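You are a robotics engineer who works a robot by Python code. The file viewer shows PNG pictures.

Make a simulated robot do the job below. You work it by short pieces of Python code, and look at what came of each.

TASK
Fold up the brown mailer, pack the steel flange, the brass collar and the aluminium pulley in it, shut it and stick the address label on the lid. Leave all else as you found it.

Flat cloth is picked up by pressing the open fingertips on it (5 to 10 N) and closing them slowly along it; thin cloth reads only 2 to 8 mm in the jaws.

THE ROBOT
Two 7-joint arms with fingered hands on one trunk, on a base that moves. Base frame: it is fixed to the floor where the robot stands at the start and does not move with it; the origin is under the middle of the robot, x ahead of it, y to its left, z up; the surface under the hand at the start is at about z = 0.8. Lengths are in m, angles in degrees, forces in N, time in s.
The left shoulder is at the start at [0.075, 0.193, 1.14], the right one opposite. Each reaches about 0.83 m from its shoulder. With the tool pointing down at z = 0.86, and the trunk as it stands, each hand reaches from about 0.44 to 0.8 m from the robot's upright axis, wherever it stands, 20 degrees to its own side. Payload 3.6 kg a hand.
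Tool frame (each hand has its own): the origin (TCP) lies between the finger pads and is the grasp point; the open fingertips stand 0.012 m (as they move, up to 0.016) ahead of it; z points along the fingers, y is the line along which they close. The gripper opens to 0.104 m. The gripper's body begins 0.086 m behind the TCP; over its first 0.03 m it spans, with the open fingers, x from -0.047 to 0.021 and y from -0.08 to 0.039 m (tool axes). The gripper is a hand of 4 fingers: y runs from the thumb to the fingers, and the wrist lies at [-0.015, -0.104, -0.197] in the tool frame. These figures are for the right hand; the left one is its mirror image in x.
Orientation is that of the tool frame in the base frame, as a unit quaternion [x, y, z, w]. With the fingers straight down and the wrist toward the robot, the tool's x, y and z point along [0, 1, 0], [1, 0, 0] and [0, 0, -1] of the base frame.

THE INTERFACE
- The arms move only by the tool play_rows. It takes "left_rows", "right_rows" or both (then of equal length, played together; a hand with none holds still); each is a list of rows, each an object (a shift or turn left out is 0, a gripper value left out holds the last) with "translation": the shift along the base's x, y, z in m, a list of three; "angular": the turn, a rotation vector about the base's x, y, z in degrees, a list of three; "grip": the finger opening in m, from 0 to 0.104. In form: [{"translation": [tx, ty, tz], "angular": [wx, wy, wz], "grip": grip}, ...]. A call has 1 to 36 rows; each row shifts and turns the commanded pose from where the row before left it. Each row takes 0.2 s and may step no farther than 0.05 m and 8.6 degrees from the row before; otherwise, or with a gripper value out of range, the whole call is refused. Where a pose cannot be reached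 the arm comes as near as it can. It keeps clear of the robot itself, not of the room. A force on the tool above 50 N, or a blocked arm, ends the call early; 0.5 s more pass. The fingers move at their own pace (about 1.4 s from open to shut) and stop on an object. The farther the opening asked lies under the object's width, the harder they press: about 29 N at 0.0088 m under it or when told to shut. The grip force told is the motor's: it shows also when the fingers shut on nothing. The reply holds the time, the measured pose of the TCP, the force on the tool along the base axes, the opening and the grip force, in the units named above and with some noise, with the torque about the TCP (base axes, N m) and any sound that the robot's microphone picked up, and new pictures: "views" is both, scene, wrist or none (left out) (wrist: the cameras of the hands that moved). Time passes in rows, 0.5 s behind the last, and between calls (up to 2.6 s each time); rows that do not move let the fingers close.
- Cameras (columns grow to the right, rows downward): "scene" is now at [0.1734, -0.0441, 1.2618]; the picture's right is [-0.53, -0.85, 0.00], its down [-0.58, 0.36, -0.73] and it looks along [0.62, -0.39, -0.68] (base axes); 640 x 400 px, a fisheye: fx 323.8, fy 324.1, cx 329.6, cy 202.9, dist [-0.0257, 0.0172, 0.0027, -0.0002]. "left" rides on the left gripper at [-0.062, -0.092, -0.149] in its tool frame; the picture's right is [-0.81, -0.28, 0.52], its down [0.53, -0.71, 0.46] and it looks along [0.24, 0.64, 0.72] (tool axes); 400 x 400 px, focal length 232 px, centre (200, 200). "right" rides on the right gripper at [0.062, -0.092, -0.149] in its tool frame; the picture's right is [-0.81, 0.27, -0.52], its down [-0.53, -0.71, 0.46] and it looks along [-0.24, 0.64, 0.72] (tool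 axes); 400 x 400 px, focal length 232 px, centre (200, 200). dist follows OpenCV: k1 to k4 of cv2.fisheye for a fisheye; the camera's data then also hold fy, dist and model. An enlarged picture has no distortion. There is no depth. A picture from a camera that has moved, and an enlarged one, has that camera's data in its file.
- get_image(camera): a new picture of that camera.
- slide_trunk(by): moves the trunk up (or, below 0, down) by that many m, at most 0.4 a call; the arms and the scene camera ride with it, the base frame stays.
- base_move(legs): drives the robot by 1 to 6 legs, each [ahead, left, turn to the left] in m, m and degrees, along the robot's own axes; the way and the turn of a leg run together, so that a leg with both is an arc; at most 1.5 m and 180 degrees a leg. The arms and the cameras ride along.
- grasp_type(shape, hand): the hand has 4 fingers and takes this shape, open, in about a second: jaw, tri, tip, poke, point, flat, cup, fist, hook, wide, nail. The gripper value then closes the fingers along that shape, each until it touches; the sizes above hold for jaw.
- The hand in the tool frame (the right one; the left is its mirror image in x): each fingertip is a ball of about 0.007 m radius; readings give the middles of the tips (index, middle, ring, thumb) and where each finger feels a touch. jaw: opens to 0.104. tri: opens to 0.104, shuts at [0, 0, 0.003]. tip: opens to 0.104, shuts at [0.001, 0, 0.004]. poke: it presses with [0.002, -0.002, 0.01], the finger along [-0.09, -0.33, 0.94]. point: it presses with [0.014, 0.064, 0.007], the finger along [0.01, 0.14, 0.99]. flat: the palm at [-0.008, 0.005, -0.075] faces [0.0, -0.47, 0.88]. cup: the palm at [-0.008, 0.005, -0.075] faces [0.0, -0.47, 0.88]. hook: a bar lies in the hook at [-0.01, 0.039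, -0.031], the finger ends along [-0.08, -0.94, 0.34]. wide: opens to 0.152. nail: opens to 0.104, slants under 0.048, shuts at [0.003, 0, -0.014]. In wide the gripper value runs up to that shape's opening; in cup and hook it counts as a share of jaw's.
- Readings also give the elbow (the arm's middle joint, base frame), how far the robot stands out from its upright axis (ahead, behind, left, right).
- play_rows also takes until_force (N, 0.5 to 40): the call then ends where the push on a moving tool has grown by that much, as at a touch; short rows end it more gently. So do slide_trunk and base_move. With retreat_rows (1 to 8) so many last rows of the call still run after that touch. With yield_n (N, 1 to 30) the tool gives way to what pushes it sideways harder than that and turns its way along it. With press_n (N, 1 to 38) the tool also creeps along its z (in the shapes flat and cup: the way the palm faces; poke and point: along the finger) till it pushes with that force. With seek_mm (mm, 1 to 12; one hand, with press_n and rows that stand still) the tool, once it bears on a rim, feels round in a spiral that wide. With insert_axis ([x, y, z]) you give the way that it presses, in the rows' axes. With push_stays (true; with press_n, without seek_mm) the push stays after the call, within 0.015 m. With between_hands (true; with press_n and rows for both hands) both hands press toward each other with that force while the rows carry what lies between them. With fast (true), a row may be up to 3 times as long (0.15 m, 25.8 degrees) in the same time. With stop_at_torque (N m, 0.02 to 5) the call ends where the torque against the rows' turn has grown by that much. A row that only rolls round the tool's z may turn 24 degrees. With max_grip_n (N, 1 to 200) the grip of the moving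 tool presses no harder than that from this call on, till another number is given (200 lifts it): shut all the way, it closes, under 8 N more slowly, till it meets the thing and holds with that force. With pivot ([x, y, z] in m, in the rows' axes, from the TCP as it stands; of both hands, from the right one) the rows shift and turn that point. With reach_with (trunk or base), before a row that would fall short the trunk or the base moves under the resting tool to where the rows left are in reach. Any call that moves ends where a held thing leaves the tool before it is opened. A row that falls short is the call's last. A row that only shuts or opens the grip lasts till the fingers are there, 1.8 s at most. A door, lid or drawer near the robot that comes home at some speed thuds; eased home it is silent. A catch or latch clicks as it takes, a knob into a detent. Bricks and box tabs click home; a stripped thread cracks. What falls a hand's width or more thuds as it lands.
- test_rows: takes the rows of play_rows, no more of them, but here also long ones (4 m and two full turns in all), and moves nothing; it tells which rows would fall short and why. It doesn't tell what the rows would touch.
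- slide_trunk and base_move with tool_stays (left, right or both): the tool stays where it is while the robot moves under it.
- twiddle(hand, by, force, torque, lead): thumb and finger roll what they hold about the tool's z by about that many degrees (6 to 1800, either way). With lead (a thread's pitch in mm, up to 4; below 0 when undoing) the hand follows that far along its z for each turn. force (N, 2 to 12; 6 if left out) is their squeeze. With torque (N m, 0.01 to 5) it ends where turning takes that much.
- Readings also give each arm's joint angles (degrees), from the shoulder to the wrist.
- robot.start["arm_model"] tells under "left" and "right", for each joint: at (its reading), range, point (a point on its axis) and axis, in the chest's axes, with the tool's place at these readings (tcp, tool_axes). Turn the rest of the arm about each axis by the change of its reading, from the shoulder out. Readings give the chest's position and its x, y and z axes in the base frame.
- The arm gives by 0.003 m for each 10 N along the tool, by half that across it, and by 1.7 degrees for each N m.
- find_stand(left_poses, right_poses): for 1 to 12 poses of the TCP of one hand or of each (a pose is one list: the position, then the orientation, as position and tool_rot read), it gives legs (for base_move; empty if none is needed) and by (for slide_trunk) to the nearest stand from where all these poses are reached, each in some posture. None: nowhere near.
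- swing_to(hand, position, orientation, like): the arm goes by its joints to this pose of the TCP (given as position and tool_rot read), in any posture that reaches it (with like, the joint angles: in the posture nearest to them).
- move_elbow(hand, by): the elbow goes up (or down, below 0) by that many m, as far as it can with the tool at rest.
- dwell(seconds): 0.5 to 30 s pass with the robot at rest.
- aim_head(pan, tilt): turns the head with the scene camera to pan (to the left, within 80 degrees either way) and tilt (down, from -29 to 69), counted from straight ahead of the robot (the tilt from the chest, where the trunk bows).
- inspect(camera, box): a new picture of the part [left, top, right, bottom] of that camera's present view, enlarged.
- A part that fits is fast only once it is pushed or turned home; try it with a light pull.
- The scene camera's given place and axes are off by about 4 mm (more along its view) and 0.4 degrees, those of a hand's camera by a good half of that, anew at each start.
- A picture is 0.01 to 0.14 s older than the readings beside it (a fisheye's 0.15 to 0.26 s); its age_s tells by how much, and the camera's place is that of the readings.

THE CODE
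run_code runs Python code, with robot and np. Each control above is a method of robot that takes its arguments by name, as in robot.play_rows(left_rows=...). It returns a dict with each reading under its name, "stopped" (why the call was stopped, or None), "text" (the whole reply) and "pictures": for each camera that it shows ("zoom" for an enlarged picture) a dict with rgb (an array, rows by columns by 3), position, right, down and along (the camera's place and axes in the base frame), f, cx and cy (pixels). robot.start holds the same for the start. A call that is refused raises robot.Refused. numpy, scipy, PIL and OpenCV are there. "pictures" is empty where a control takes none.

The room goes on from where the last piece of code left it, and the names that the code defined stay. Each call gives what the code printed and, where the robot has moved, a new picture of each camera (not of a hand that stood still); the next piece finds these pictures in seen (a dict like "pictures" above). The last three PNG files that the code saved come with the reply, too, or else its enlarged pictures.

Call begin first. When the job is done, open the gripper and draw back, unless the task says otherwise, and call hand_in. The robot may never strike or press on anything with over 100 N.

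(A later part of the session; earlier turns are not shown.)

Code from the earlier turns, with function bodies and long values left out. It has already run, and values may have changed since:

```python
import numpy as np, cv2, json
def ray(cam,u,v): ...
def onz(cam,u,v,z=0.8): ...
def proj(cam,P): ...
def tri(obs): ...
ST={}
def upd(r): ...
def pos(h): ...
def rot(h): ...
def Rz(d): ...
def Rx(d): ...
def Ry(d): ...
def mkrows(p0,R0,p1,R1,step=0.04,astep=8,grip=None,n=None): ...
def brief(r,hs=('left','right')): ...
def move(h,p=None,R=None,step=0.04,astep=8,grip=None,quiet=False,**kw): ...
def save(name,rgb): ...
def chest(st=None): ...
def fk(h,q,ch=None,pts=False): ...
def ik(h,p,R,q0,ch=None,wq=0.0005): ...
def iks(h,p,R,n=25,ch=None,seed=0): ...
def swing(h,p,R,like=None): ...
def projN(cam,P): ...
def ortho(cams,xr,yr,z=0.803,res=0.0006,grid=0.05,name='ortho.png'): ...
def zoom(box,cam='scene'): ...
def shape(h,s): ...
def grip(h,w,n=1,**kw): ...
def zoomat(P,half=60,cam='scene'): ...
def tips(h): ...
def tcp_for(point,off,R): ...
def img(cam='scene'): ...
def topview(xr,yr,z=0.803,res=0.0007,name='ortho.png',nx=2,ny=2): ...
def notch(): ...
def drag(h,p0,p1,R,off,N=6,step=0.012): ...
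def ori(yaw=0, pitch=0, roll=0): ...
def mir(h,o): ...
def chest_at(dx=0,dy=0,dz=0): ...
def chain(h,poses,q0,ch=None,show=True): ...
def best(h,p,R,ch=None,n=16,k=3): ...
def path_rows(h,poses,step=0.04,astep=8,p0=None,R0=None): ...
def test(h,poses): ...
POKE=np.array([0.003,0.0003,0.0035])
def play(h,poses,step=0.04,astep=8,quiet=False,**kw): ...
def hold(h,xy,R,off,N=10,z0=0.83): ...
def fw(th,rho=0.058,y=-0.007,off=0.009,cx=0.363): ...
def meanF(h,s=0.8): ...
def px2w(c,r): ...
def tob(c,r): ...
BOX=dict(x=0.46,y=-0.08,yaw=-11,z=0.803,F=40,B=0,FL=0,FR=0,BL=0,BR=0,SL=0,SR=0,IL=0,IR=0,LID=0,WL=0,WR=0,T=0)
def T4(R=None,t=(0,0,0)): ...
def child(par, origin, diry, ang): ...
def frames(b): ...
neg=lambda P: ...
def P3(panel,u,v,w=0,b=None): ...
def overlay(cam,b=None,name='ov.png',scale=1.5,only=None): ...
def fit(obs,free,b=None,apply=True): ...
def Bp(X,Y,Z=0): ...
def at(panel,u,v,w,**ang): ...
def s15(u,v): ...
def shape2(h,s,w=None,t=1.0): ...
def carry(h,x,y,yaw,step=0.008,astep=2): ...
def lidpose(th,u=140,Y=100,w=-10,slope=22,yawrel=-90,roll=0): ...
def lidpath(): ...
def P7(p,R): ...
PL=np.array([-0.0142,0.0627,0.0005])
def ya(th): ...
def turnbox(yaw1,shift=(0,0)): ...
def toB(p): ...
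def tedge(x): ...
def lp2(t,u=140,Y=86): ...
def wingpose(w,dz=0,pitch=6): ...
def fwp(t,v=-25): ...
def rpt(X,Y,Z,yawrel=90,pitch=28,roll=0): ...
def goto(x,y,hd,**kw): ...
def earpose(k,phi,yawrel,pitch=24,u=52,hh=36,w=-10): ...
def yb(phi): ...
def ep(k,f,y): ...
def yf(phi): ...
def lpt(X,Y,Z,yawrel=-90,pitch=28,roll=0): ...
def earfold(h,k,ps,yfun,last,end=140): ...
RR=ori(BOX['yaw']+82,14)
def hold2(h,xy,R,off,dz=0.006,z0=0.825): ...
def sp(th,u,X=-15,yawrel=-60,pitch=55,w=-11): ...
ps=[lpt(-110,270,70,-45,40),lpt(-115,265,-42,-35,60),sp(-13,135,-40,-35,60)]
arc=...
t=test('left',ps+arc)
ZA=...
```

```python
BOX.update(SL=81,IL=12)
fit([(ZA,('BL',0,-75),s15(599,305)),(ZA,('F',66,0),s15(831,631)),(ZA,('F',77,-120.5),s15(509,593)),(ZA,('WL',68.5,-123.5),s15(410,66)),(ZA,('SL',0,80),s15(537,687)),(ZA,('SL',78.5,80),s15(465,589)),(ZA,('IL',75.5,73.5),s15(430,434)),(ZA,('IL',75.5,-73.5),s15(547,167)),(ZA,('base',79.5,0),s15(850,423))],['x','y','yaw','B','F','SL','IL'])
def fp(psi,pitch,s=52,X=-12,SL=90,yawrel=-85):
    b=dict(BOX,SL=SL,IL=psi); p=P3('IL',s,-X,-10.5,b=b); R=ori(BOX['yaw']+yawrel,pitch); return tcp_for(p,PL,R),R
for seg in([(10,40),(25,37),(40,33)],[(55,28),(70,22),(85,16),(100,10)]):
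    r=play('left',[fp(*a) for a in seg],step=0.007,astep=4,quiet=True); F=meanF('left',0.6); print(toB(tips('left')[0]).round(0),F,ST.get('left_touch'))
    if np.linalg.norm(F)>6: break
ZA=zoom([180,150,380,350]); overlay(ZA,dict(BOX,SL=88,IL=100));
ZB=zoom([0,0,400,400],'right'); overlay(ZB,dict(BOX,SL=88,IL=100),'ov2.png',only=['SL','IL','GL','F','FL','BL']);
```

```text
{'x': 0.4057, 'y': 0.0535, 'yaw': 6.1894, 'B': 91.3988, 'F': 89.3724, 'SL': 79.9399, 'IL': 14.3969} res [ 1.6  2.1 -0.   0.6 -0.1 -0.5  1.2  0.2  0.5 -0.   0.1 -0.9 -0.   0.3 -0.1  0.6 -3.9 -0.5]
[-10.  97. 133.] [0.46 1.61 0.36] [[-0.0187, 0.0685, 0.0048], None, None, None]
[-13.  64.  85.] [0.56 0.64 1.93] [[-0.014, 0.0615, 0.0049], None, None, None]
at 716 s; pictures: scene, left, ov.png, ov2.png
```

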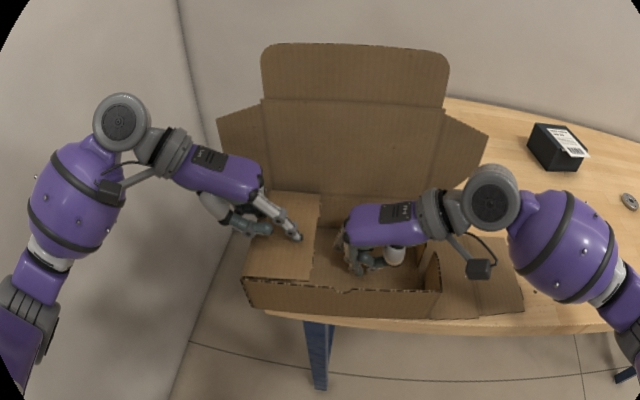

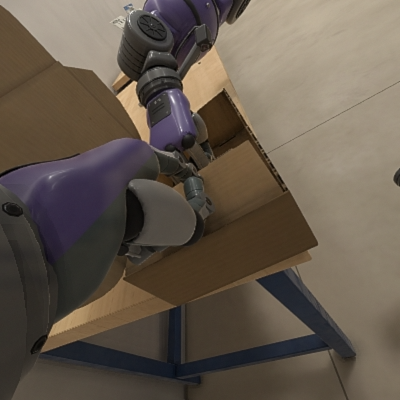

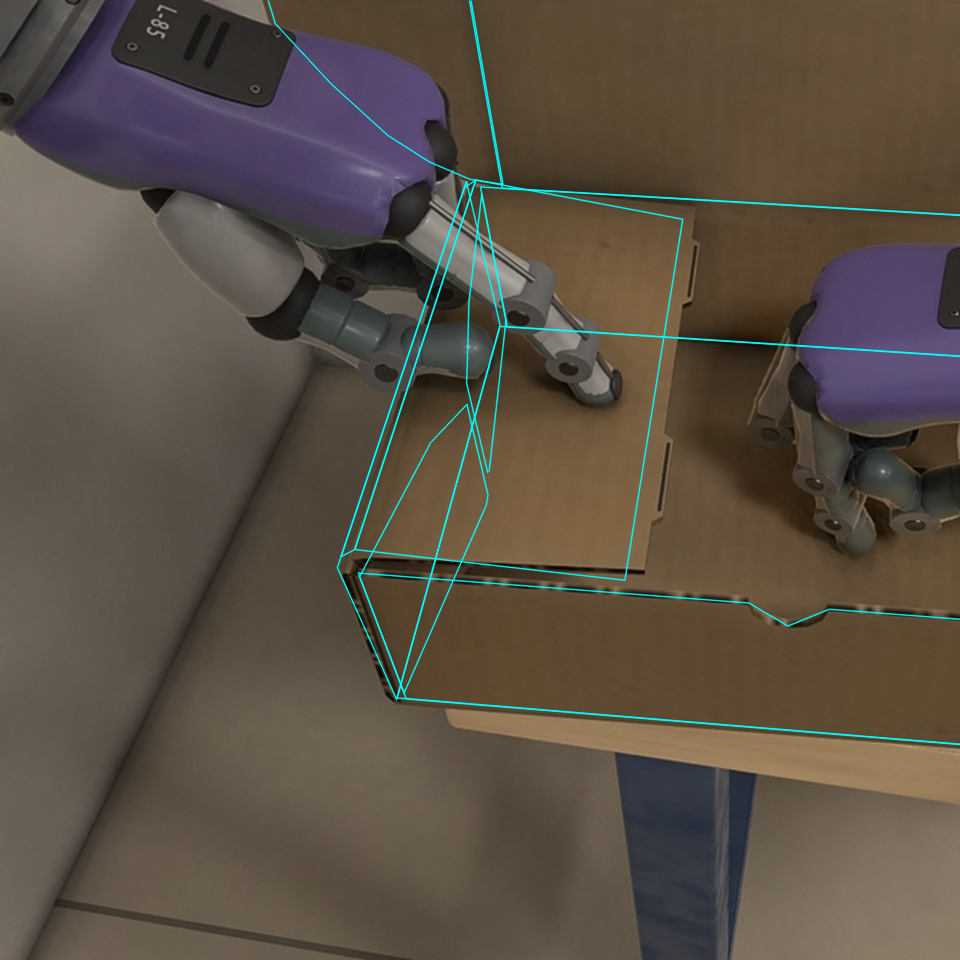

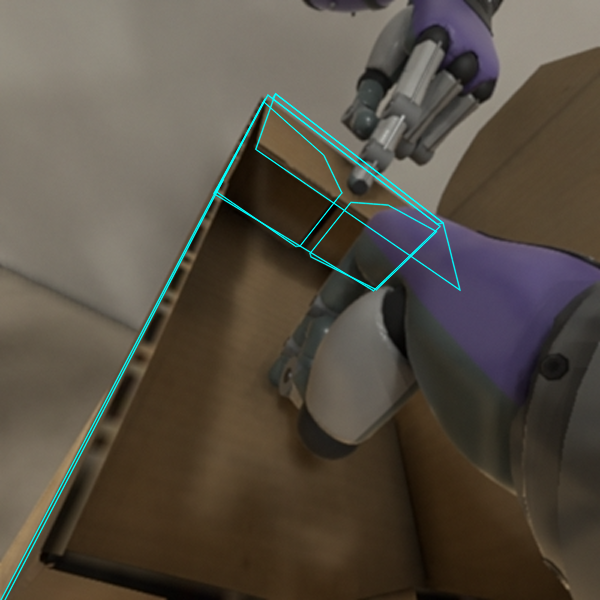

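```python
def fpp(psi,SL,pitch,s=52,w=-10.5):
    b=dict(BOX,SL=SL,IL=psi); p=P3('IL',s,12,w,b=b); R=ori(BOX['yaw']-85,pitch); return tcp_for(p,PL,R),R
play('left',[fpp(75,90,20),fpp(55,85,28),fpp(40,70,35),fpp(30,55,40),fpp(25,45,42,w=-25)],step=0.012,astep=5,quiet=True)
move('left',pos('left')+[-0.03,0.0,0.0],quiet=True)
print(ST['stands out'])
ZA=zoom([150,120,380,350]); overlay(ZA,dict(BOX,SL=58,IL=35));
```

```text
[0.513, 0.28, 0.556, 0.456]
at 720 s; pictures: scene, left, ov.png
```

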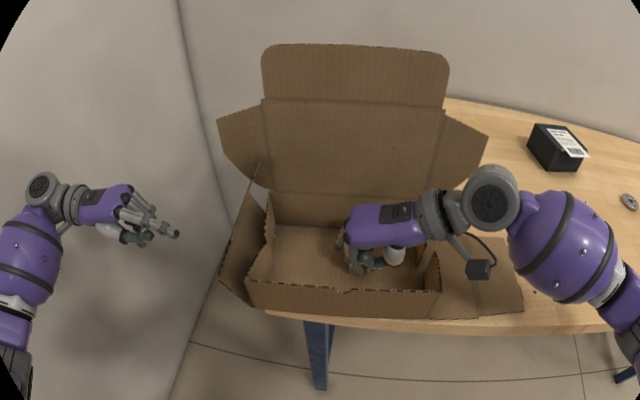

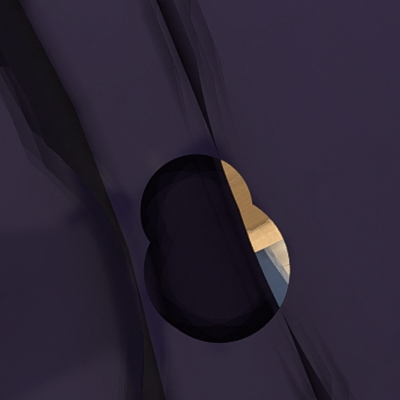

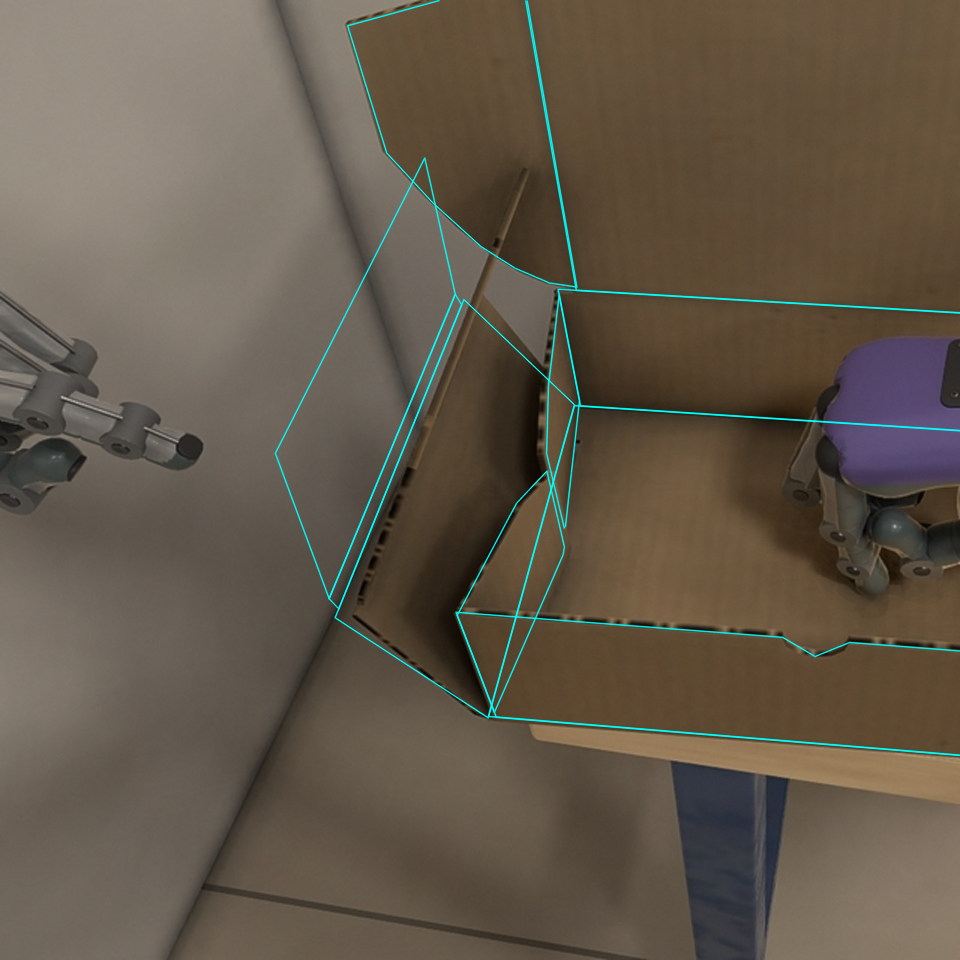

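```python
fit([(ZA,('SL',78.5,80),s15(358,615)),(ZA,('SL',78.5,-80),s15(484,297)),(ZA,('IL',75.5,73.5),s15(415,468)),(ZA,('IL',75.5,-73.5),s15(528,169))],['SL','IL'])
shape2('left','jaw',0.1)
def jawkey(side,F,T,X=-12):
    # F,T: (|Y|,h) of finger and thumb tip centres; returns TCP, R, opening
    sg=1 if side=='L' else -1; F=np.array(F,float); T=np.array(T,float); d=F-T
    pitch=np.degrees(np.arctan2(d[1],-d[0])); R=ori(BOX['yaw']-90*sg,pitch); m=(F+T)/2
    return Bp(X,sg*m[0],m[1])-R.apply([0,0,0.003]),R,(np.linalg.norm(d)-14)/1000,pitch
def fpt(side,SL,psi,s=52,w=-10.5):
    b=dict(BOX); b['S'+side]=SL; b['I'+side]=psi; q=toB(P3('I'+side,s,0,w,b=b)); return np.array([abs(q[1]),q[2]])
def tfrom(F,pitch,w): return F+(w+14)*np.array([np.cos(np.radians(pitch)),-np.sin(np.radians(pitch))])
def rollkeys(side):
    K=[]
    for SL,psi,p,w in((50,45,42,100),(62,50,42,100),(78,56,44,100),(88,65,44,95),(90,80,42,86)):
        F=fpt(side,SL,psi); K.append((psi,F,tfrom(F,p,w)))
    for psi,ht in((95,36),(110,36),(125,35),(140,34),(155,32),(166,30),(174,29)):
        K.append((psi,fpt(side,90,psi),np.array([134.,ht])))
    return K
KL=rollkeys('L')
for k in KL: j=jawkey('L',k[1],k[2]); print(k[0],k[1].round(0),k[2].round(0),'w',round(j[2],3),'pitch',round(j[3]))
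def playjaw(h,keys,step=0.006,astep=3,**kw):
    p,R,w=pos(h),rot(h),GW[h]; rows=[]; last=w
    for (p1,R1,w1,*_) in keys:
        n=max(1,int(np.ceil(np.linalg.norm(p1-p)/step)),int(np.ceil(np.degrees((R1*R.inv()).magnitude())/astep)),int(np.ceil(abs(w1-w)/0.008)))
        rr=mkrows(p,R,p1,R1,n=n)
        for i,x in enumerate(rr):
            g=w+(w1-w)*(i+1)/n
            if abs(g-last)>=0.0032: x['grip']=float(np.clip(g,0,0.104)); last=g
        rows+=rr; p,R,w=p1,R1,w1
    GW[h]=last
    for i in range(0,len(rows),36):
        r=upd(robot.play_rows(**{h+'_rows':rows[i:i+36]},**kw))
        if r.get('stopped'): break
    brief(r,[h]); return r
GW={'left':0.1}
JK=[jawkey('L',k[1],k[2]) for k in KL]
t=test('left',[j[:2] for j in JK]); chain('left',[j[:2] for j in JK[::2]],ST['left_joint angles'])
```

```text
{'SL': 65.7871, 'IL': 51.067} res [-0.3 -2.3 -1.3 -3.4 -1.   0.1  1.4 -0.1]
left jaw 0.0972 [[-0.0059, 0.057, 0.0026], [0.0105, 0.0568, 0.0045], [0.0269, 0.0578, 0.0004], [-0.0003, -0.0573, 0.0022]]
45 [182. 119.] [267.  43.] w 0.1 pitch 42
50 [151. 128.] [236.  52.] w 0.1 pitch 42
56 [109. 128.] [191.  49.] w 0.1 pitch 44
65 [ 81. 117.] [160.  41.] w 0.095 pitch 44
80 [ 70. 103.] [144.  36.] w 0.086 pitch 42
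95 [66. 89.] [134.  36.] w 0.072 pitch 38
110 [66. 74.] [134.  36.] w 0.064 pitch 29
125 [69. 60.] [134.  35.] w 0.056 pitch 21
140 [76. 48.] [134.  34.] w 0.046 pitch 13
155 [86. 37.] [134.  32.] w 0.035 pitch 6
166 [94. 31.] [134.  30.] w 0.026 pitch 2
174 [101.  28.] [134.  29.] w 0.019 pitch -1
every row is in reach
left fingertips at the last pose, as now bent (base frame): [[0.381, 0.111, 0.83], [0.398, 0.113, 0.829], [0.414, 0.114, 0.833], [0.375, 0.226, 0.834]]
0 [ 54.  47.  -3.  86. 127. -93. -75.] e 0.0000 0.0 mg 22 elbow [0.08 0.43 0.9 ] wrist [0.36 0.49 0.96]
1 [ 54.  45. -10.  96. 126. -82. -70.] e 0.0000 0.0 mg 33 elbow [0.09 0.42 0.89] wrist [0.37 0.42 0.96]
2 [ 54.  41. -14. 100. 120. -77. -68.] e 0.0000 0.0 mg 38 elbow [0.1  0.41 0.88] wrist [0.37 0.37 0.95]
3 [ 59.  42. -19. 104. 108. -77. -59.] e 0.0000 0.0 mg 38 elbow [0.11 0.41 0.89] wrist [0.38 0.34 0.98]
4 [ 67.  44. -28. 108.  96. -81. -48.] e 0.0000 0.0 mg 34 elbow [0.14 0.42 0.91] wrist [0.38 0.3  1.01]
5 [ 74.  45. -36. 110.  89. -84. -42.] e 0.0000 0.0 mg 31 elbow [0.15 0.42 0.93] wrist [0.38 0.28 1.03]
at 722 s; pictures: scene, left
```

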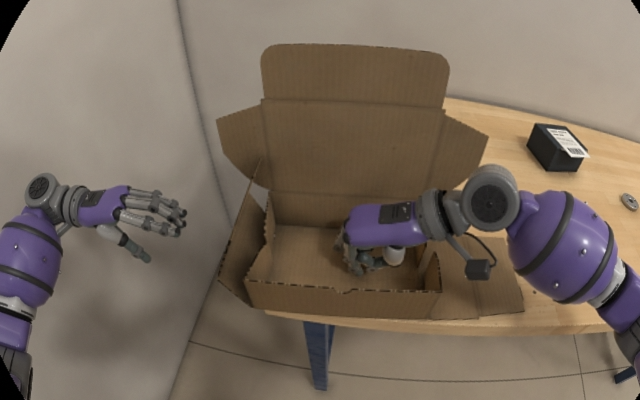

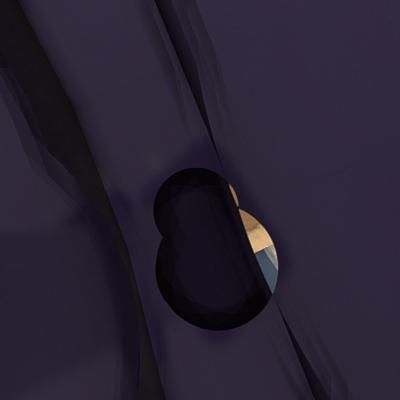

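```python
play('left',[JK[0][:2]],step=0.015,quiet=True)
r=playjaw('left',JK[1:6]); 
r=playjaw('left',JK[6:8]); print(toB(tips('left')[1]).round(0),toB(tips('left')[3]).round(0))
ZA=zoom([180,150,380,350]); overlay(ZA,dict(BOX,SL=90,IL=125));
```

```text
left p [0.3842 0.1543 0.867 ] F [0.1, 3.5, 1.2] w 0.0739 gF 4.9 J [54.6, 38.2, -12.6, 101.2, 112.1, -79.4, -63.3]
  >> left_touch: [[-0.0064, 0.035, 0.0093], -, -, [0.0002, -0.0295, 0.0087]]
  >> right_touch: [[0.0081, -0.011, 0.0063], -, -, -]
  >> left joints allow a turn about the tool's z of: [130.0, -200.0]
left p [0.3813 0.1518 0.8542] F [0.4, -0.2, 1.3] w 0.0528 gF 0.1 J [61.4, 41.2, -20.5, 106.7, 100.5, -81.0, -53.2]
  >> left_touch: [[-0.006, 0.0306, 0.0079], [0.0111, 0.0301, 0.0081], -, [0.0002, -0.0244, 0.0064]]
  >> right_touch: [[0.0071, -0.0089, 0.0063], -, -, -]
  >> left joints allow a turn about the tool's z of: [140.0, -190.0]
[-3. 67. 60.] [-13. 128.  37.]
at 731 s; pictures: scene, left, ov.png
```

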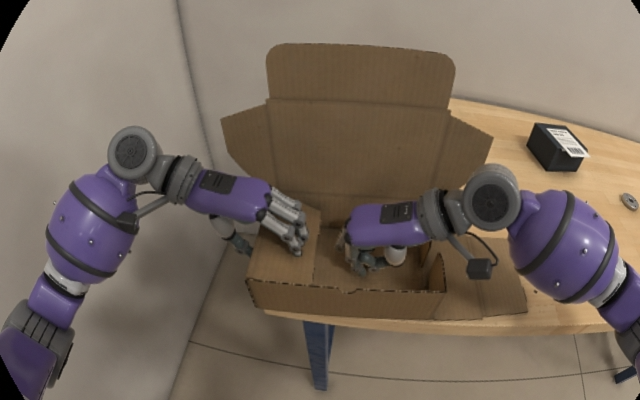

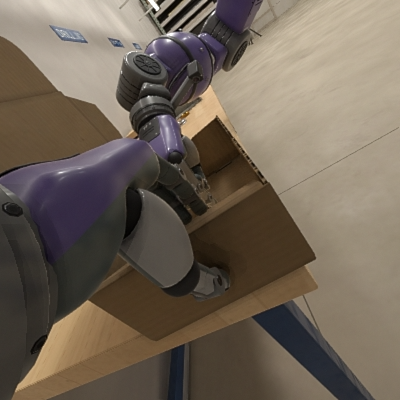

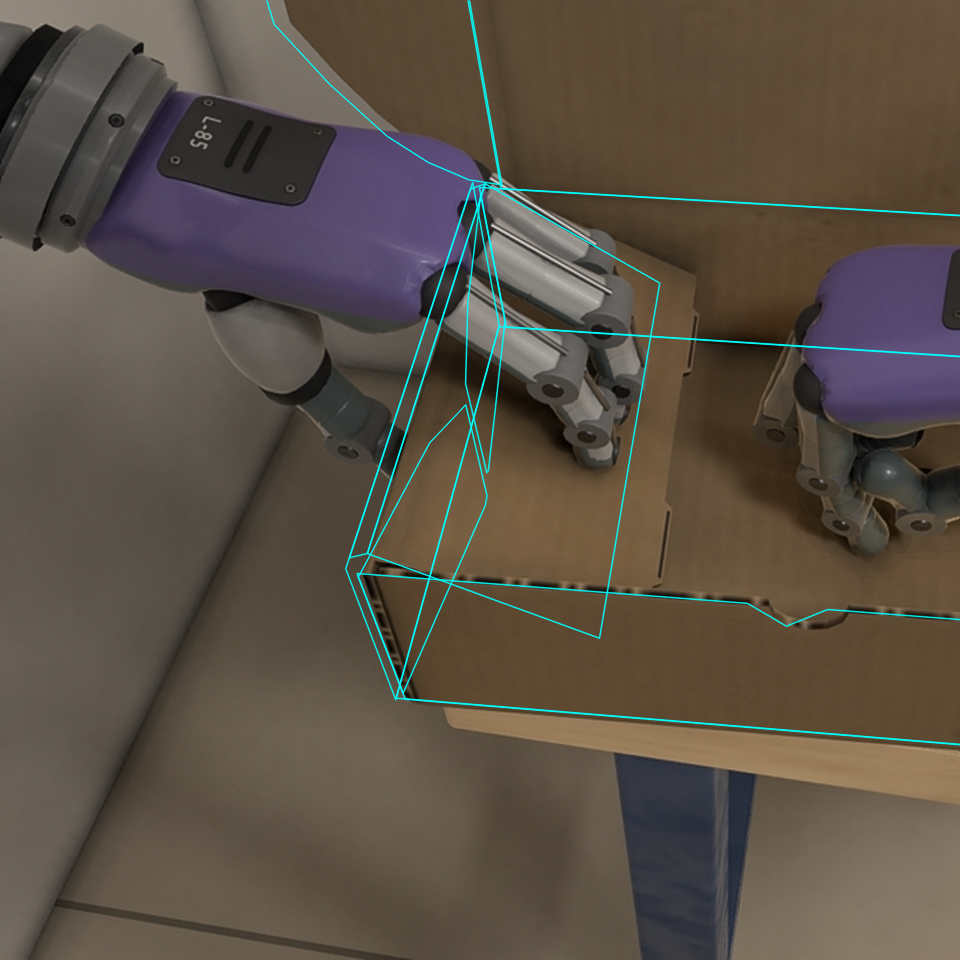

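```python
d=Rz(BOX['yaw']).apply([0,-0.006,0]); BOX['x']+=d[0]; BOX['y']+=d[1]
JK=[jawkey('L',k[1],k[2]) for k in KL]
r=playjaw('left',JK[7:10]); print(toB(tips('left')[1]).round(0),toB(tips('left')[3]).round(0))
r=playjaw('left',JK[10:]); print(toB(tips('left')[1]).round(0),toB(tips('left')[3]).round(0))
ZA=zoom([200,170,340,330]); overlay(ZA,dict(BOX,SL=90,IL=174),only=['IL']);
save('r.png',zoom([60,0,260,200],'right')['rgb'])
```

```text
left p [0.3849 0.1554 0.8404] F [-0.8, 1.5, 3.9] w 0.0368 gF 7.6 J [69.5, 41.0, -29.3, 109.3, 89.3, -86.4, -44.2]
  >> left_touch: [[-0.0062, 0.021, 0.0075], [0.0108, 0.0197, 0.0064], -, [-0.0003, -0.0175, 0.0031]]
  >> right_touch: [[0.0073, -0.0087, 0.0058], -, -, -]
  >> left joints allow a turn about the tool's z of: [150.0, -110.0]
[ 1. 84. 36.] [-10. 132.  32.]
left p [0.382  0.1624 0.838 ] F [3.3, -0.9, 8.4] w 0.0244 gF 19.8 J [72.6, 41.0, -32.8, 110.9, 84.6, -89.7, -40.1]
  >> left_touch: [[-0.0062, 0.0147, 0.0054], [0.0107, 0.015, 0.0052], [0.027, 0.013, 0.0007], [0.0014, -0.0098, 0.002]]
  >> right_touch: [[0.0071, -0.0089, 0.0055], -, -, -]
  >> left joints allow a turn about the tool's z of: [160.0, -100.0]
[-1. 99. 32.] [-11. 132.  34.]
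at 735 s; pictures: scene, left, ov.png, r.png
```

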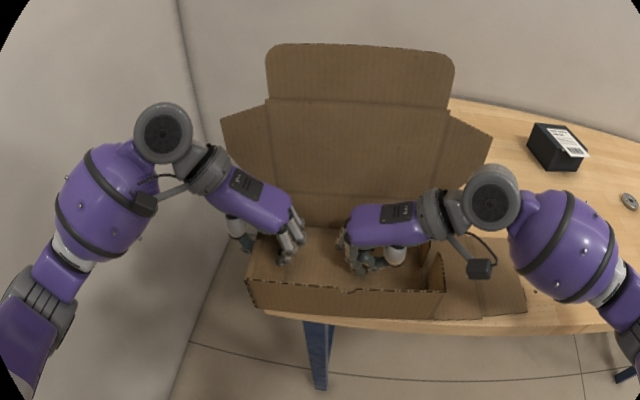

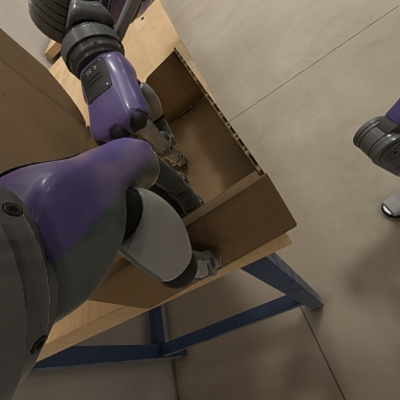

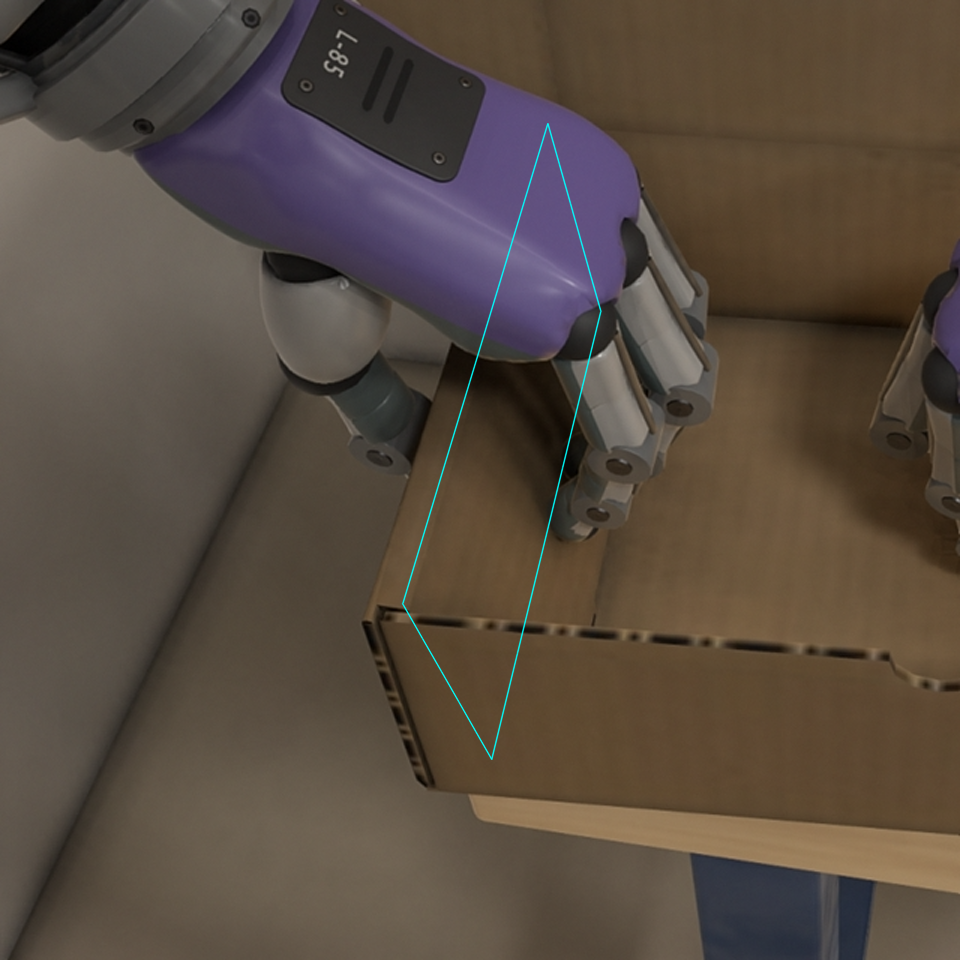

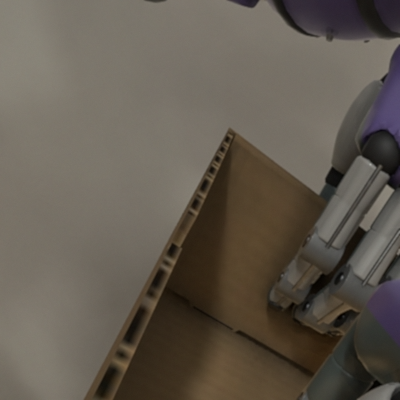

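```python
r=upd(robot.play_rows(left_rows=[{'translation':[-0.0005,0.001,0.0015]}]*2+[{}]*2)); brief(r,['left'])
r=upd(robot.play_rows(left_rows=[{'grip':0.012,'translation':[0,0.002,0]},{'translation':[0,0.001,0]},{},{},{}])); brief(r,['left'])
print(toB(tips('left')[1]).round(0),toB(tips('left')[3]).round(0))
ZA=zoom([200,170,340,330]); overlay(ZA,dict(BOX,SL=90,IL=180),only=['IL']);
save('r.png',zoom([60,0,260,200],'right')['rgb'])
```

```text
left p [0.3819 0.1652 0.839 ] F [3.5, -3.7, 3.7] w 0.0233 gF 14.7 J [72.6, 41.3, -32.6, 110.9, 85.0, -89.9, -40.2]
  >> left_mean force: [2.96, -3.19, 4.26]
  >> left_touch: [[-0.0055, 0.0139, 0.0049], [0.011, 0.0136, 0.0055], [0.0273, 0.0129, 0.0007], [0.0002, -0.0095, 0.0022]]
  >> right_mean force: [-1.46, -2.43, 11.83]
  >> right_touch: [[0.006, -0.0079, 0.0068], -, -, -]
  >> left joints allow a turn about the tool's z of: [160.0, -100.0]
left p [0.3801 0.1683 0.8387] F [1.2, -0.4, 2.2] w 0.0184 gF 22.7 J [72.6, 41.8, -32.5, 111.0, 85.1, -90.2, -40.5]
  >> left_mean force: [1.79, -1.73, 1.69]
  >> left_touch: [[-0.0053, 0.0124, 0.0042], [0.0106, 0.011, 0.0034], [0.0278, 0.0105, -0.0005], [0.0, -0.0083, 0.0025]]
  >> right_mean force: [-1.66, -1.83, 12.48]
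  >> right_touch: [[0.0071, -0.0056, 0.0079], -, -, -]
  >> left joints allow a turn about the tool's z of: [160.0, -100.0]
[ -2. 107.  32.] [-14. 135.  34.]
at 737 s; pictures: scene, left, ov.png, r.png
```

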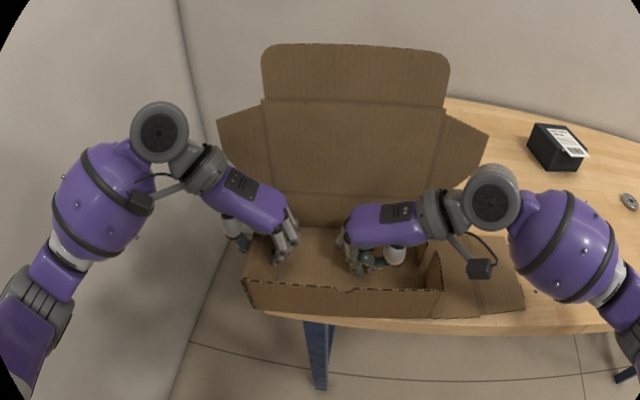

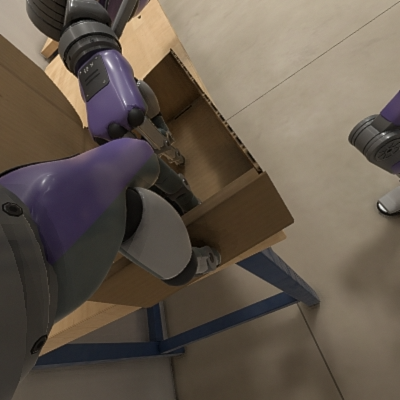

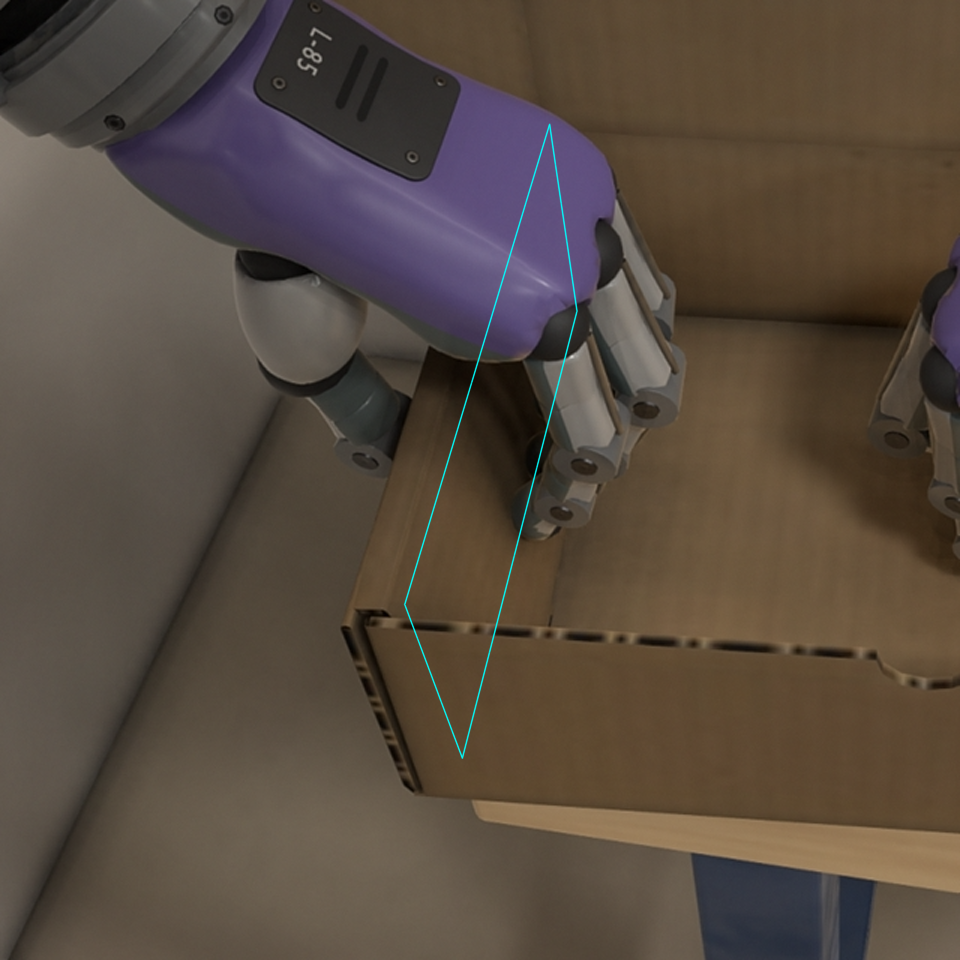

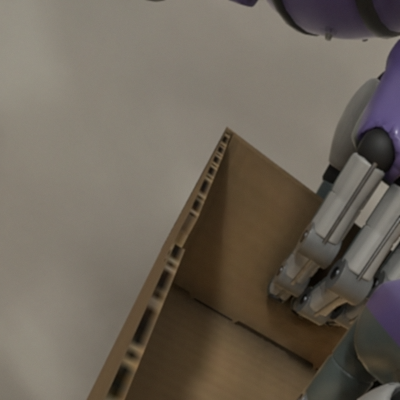

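```python
r=upd(robot.play_rows(left_rows=[{'grip':0.0,'translation':[0,0.001,0.001]},{'translation':[0,0.001,0.0005]},{},{},{},{}])); brief(r,['left'])
print(toB(tips('left')[1]).round(0),toB(tips('left')[3]).round(0))
ZA=zoom([200,170,340,330]); overlay(ZA,dict(BOX,SL=90,IL=180),only=['IL']);
save('r.png',zoom([110,100,250,240],'right')['rgb'])
```

```text
left p [0.3807 0.1712 0.8386] F [4.0, 2.8, -0.4] w 0.0105 gF 28.7 J [72.5, 42.0, -32.4, 111.0, 85.0, -90.3, -40.5]
  >> left_mean force: [2.01, 3.1, -0.1]
  >> left_touch: [[-0.008, 0.0059, 0.0023], [0.0104, 0.0057, 0.0023], [0.0272, 0.0043, -0.0004], [-0.0014, -0.0045, 0.0006]]
  >> right_mean force: [-1.59, -2.05, 12.47]
  >> right_touch: [[0.007, -0.0057, 0.0079], -, -, -]
  >> left joints allow a turn about the tool's z of: [160.0, -100.0]
[ -2. 116.  33.] [-14. 133.  35.]
at 739 s; pictures: scene, left, ov.png, r.png
```

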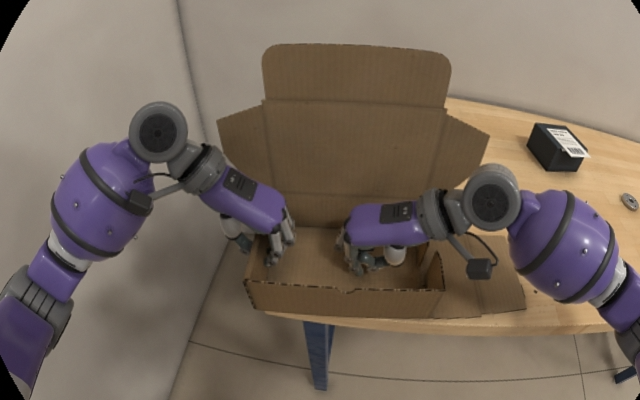

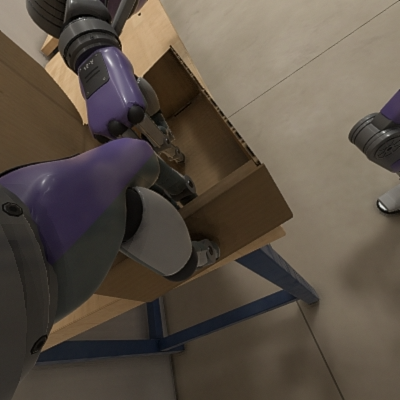

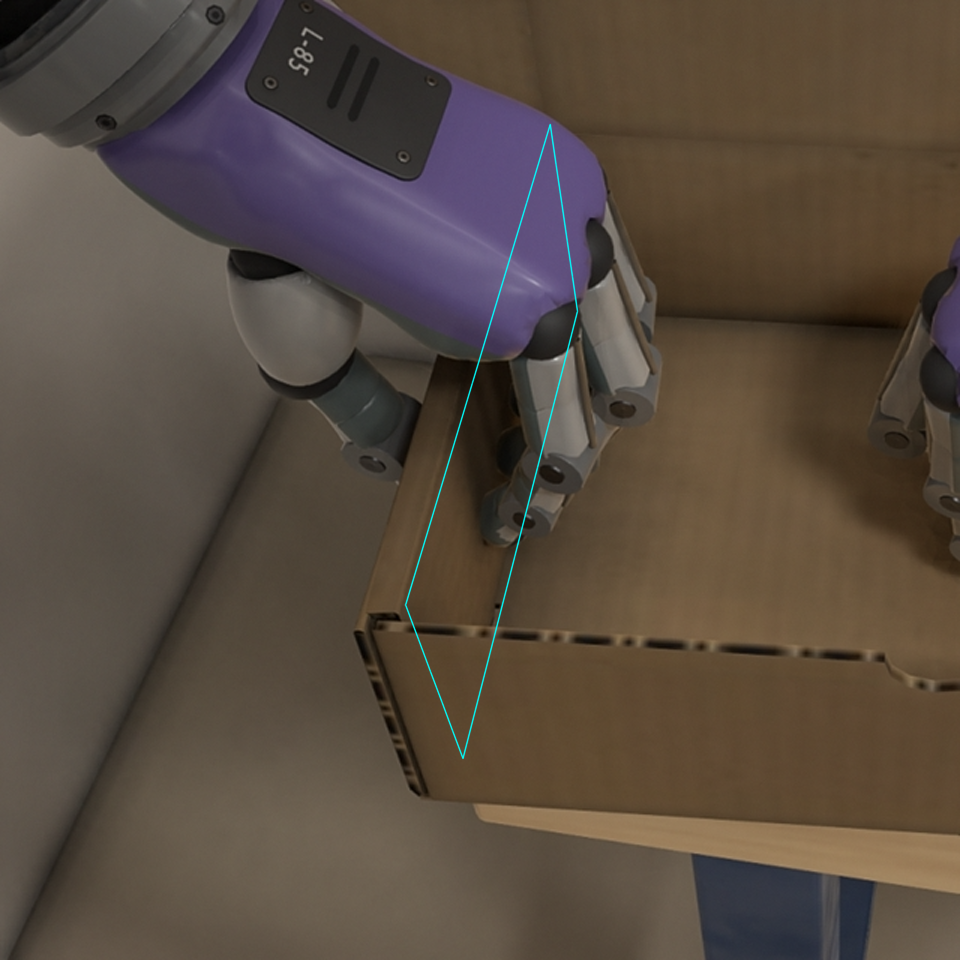

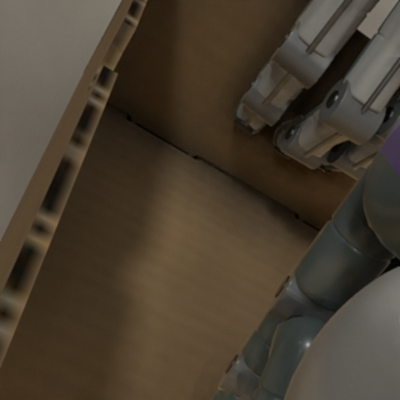

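```python
print(r['text'][-600:])
r=upd(robot.play_rows(left_rows=[{'grip':0.018},{},{}])); brief(r,['left'])
r=upd(robot.play_rows(left_rows=[{'grip':0.035,'translation':[0,-0.002,0]},{},{}])); brief(r,['left'])
ZA=zoom([200,170,340,330]); overlay(ZA,dict(BOX,SL=90,IL=180),only=['IL']);
save('r.png',zoom([110,100,250,240],'right')['rgb'])
```

```text
], [-0.0082, -0.0041, -0.0477], [-0.0252, -0.0081, -0.0558], [0.0063, -0.0027, -0.0411]]
right_touch: [[0.007, -0.0057, 0.0079], -, -, -]
right_joint angles: [82.7, 41.9, -60.2, 109.8, 86.4, -53.9, -30.4]
right_elbow: [0.2654, -0.3523, 0.9446]
left joints allow a turn about the tool's z of: [160.0, -100.0]
trunk travel left (down, up): [-0.324, 0.212]
robot x, y, heading: [-0.0536, -0.0058, 6.2]
stands out: [0.517, 0.28, 0.468, 0.456]
chest position: [0.0104, 0.0031, 1.1037]
chest axes: [[0.834, 0.0891, -0.5445], [-0.1062, 0.9943, -0.0001], [0.5414, 0.0579, 0.8388]]
head pan, tilt: [5.0, 45.0]
left p [0.3806 0.1715 0.8383] F [-0.2, 0.0, -0.5] w 0.0172 gF 0.1 J [72.5, 42.1, -32.4, 110.9, 85.0, -90.2, -40.6]
  >> left_mean force: [0.13, -0.01, -0.05]
  >> right_mean force: [-1.13, -1.46, 12.19]
  >> right_touch: [[0.0067, -0.0069, 0.0084], -, -, -]
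  >> left joints allow a turn about the tool's z of: [160.0, -100.0]
  >> heard: click, click
left p [0.3796 0.171  0.8385] F [0.2, 0.7, -0.5] w 0.0349 gF 0.0 J [72.7, 41.8, -32.6, 111.0, 85.1, -90.5, -40.0]
  >> left_mean force: [-0.43, 0.16, 0.3]
  >> right_mean force: [-0.32, 0.55, 11.83]
  >> right_touch: [[0.0067, -0.0074, 0.0077], -, -, -]
  >> left joints allow a turn about the tool's z of: [160.0, -100.0]
at 742 s; pictures: scene, left, ov.png, r.png
```

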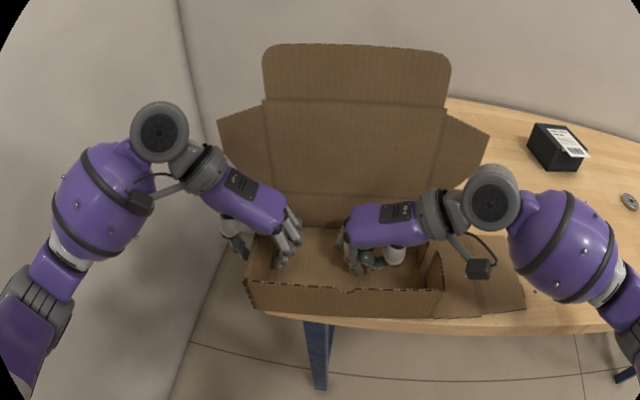

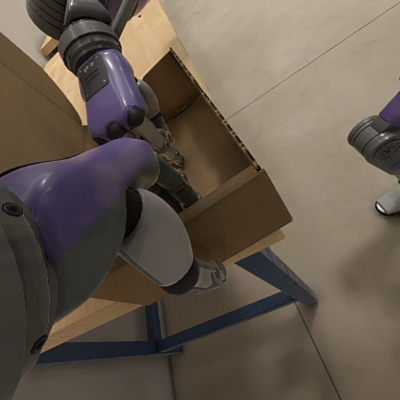

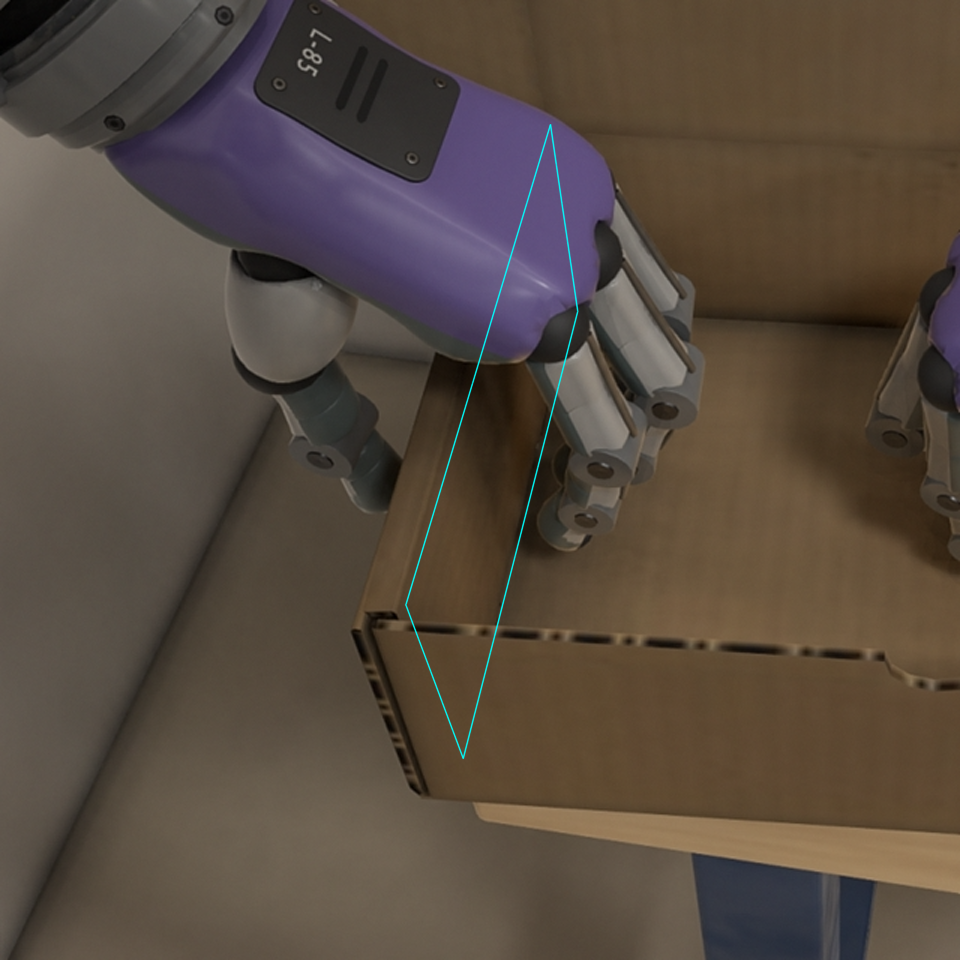

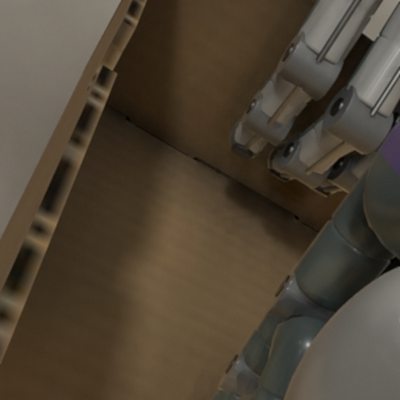

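```python
BOX.update(SL=90,IL=180,FL=90,BL=90)
d=Rz(BOX['yaw']).apply([0,0.005,0]); BOX['x']+=d[0]; BOX['y']+=d[1]
move('right',pos('right')+[0,0,0.02],quiet=True)
play('right',[(pos('right')+[0,0,0.11],rot('right')),(pos('right')+[0.0,-0.28,0.14],ori(70,14))],quiet=True)
r=grip('left',0.0,2); brief(r,['left'])
dR=Rz(-15-BOX['yaw']); p=dR.apply(pos('left')-[BOX['x'],BOX['y'],0])+[0.43,-0.02,0]
t=test('left',[(p,dR*rot('left'))])
if 'every row' in t:
    carry('left',0.43,-0.02,-15,step=0.006,astep=1.5)
    grip('left',0.035); move('left',pos('left')+[0,0,0.08],quiet=True); move('left',pos('left')+[-0.04,0.12,0.03],ori(-80,0),quiet=True)
ZA=zoom([200,30,620,400]); overlay(ZA);
```

```text
left p [0.3787 0.1695 0.8385] F [-0.2, 0.2, 0.1] w 0.0044 gF 28.9 J [72.2, 41.8, -32.7, 111.1, 85.1, -90.3, -40.3]
  >> left_mean force: [-0.03, -0.11, 0.23]
  >> left_touch: [[-0.005, 0.0035, 0.0022], [0.0095, 0.0017, 0.0032], [0.0275, -0.0001, -0.0003], [-0.0011, -0.0064, 0.0025]]
  >> right_mean force: [0.0, -0.11, 0.1]
  >> left joints allow a turn about the tool's z of: [160.0, -100.0]
every row is in reach
left fingertips at the last pose, as now bent (base frame): [[0.441, 0.093, 0.835], [0.455, 0.09, 0.835], [0.473, 0.087, 0.838], [0.449, 0.109, 0.837]]
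left p [0.4467 0.097  0.8375] F [0.0, -1.2, 0.7] w 0.0032 gF 28.7 J [87.8, 22.4, -43.1, 84.1, 85.3, -98.3, -61.8]
  >> left_touch: [[-0.0074, 0.0047, 0.0046], [0.0089, 0.0022, 0.0024], [0.0271, -0.001, -0.0007], [-0.001, -0.0063, 0.0024]]
  >> left joints allow a turn about the tool's z of: [120.0, -120.0]
   err [-0.0003 -0.0019 -0.001 ] 0.4
at 755 s; pictures: scene, right, left, ov.png
```

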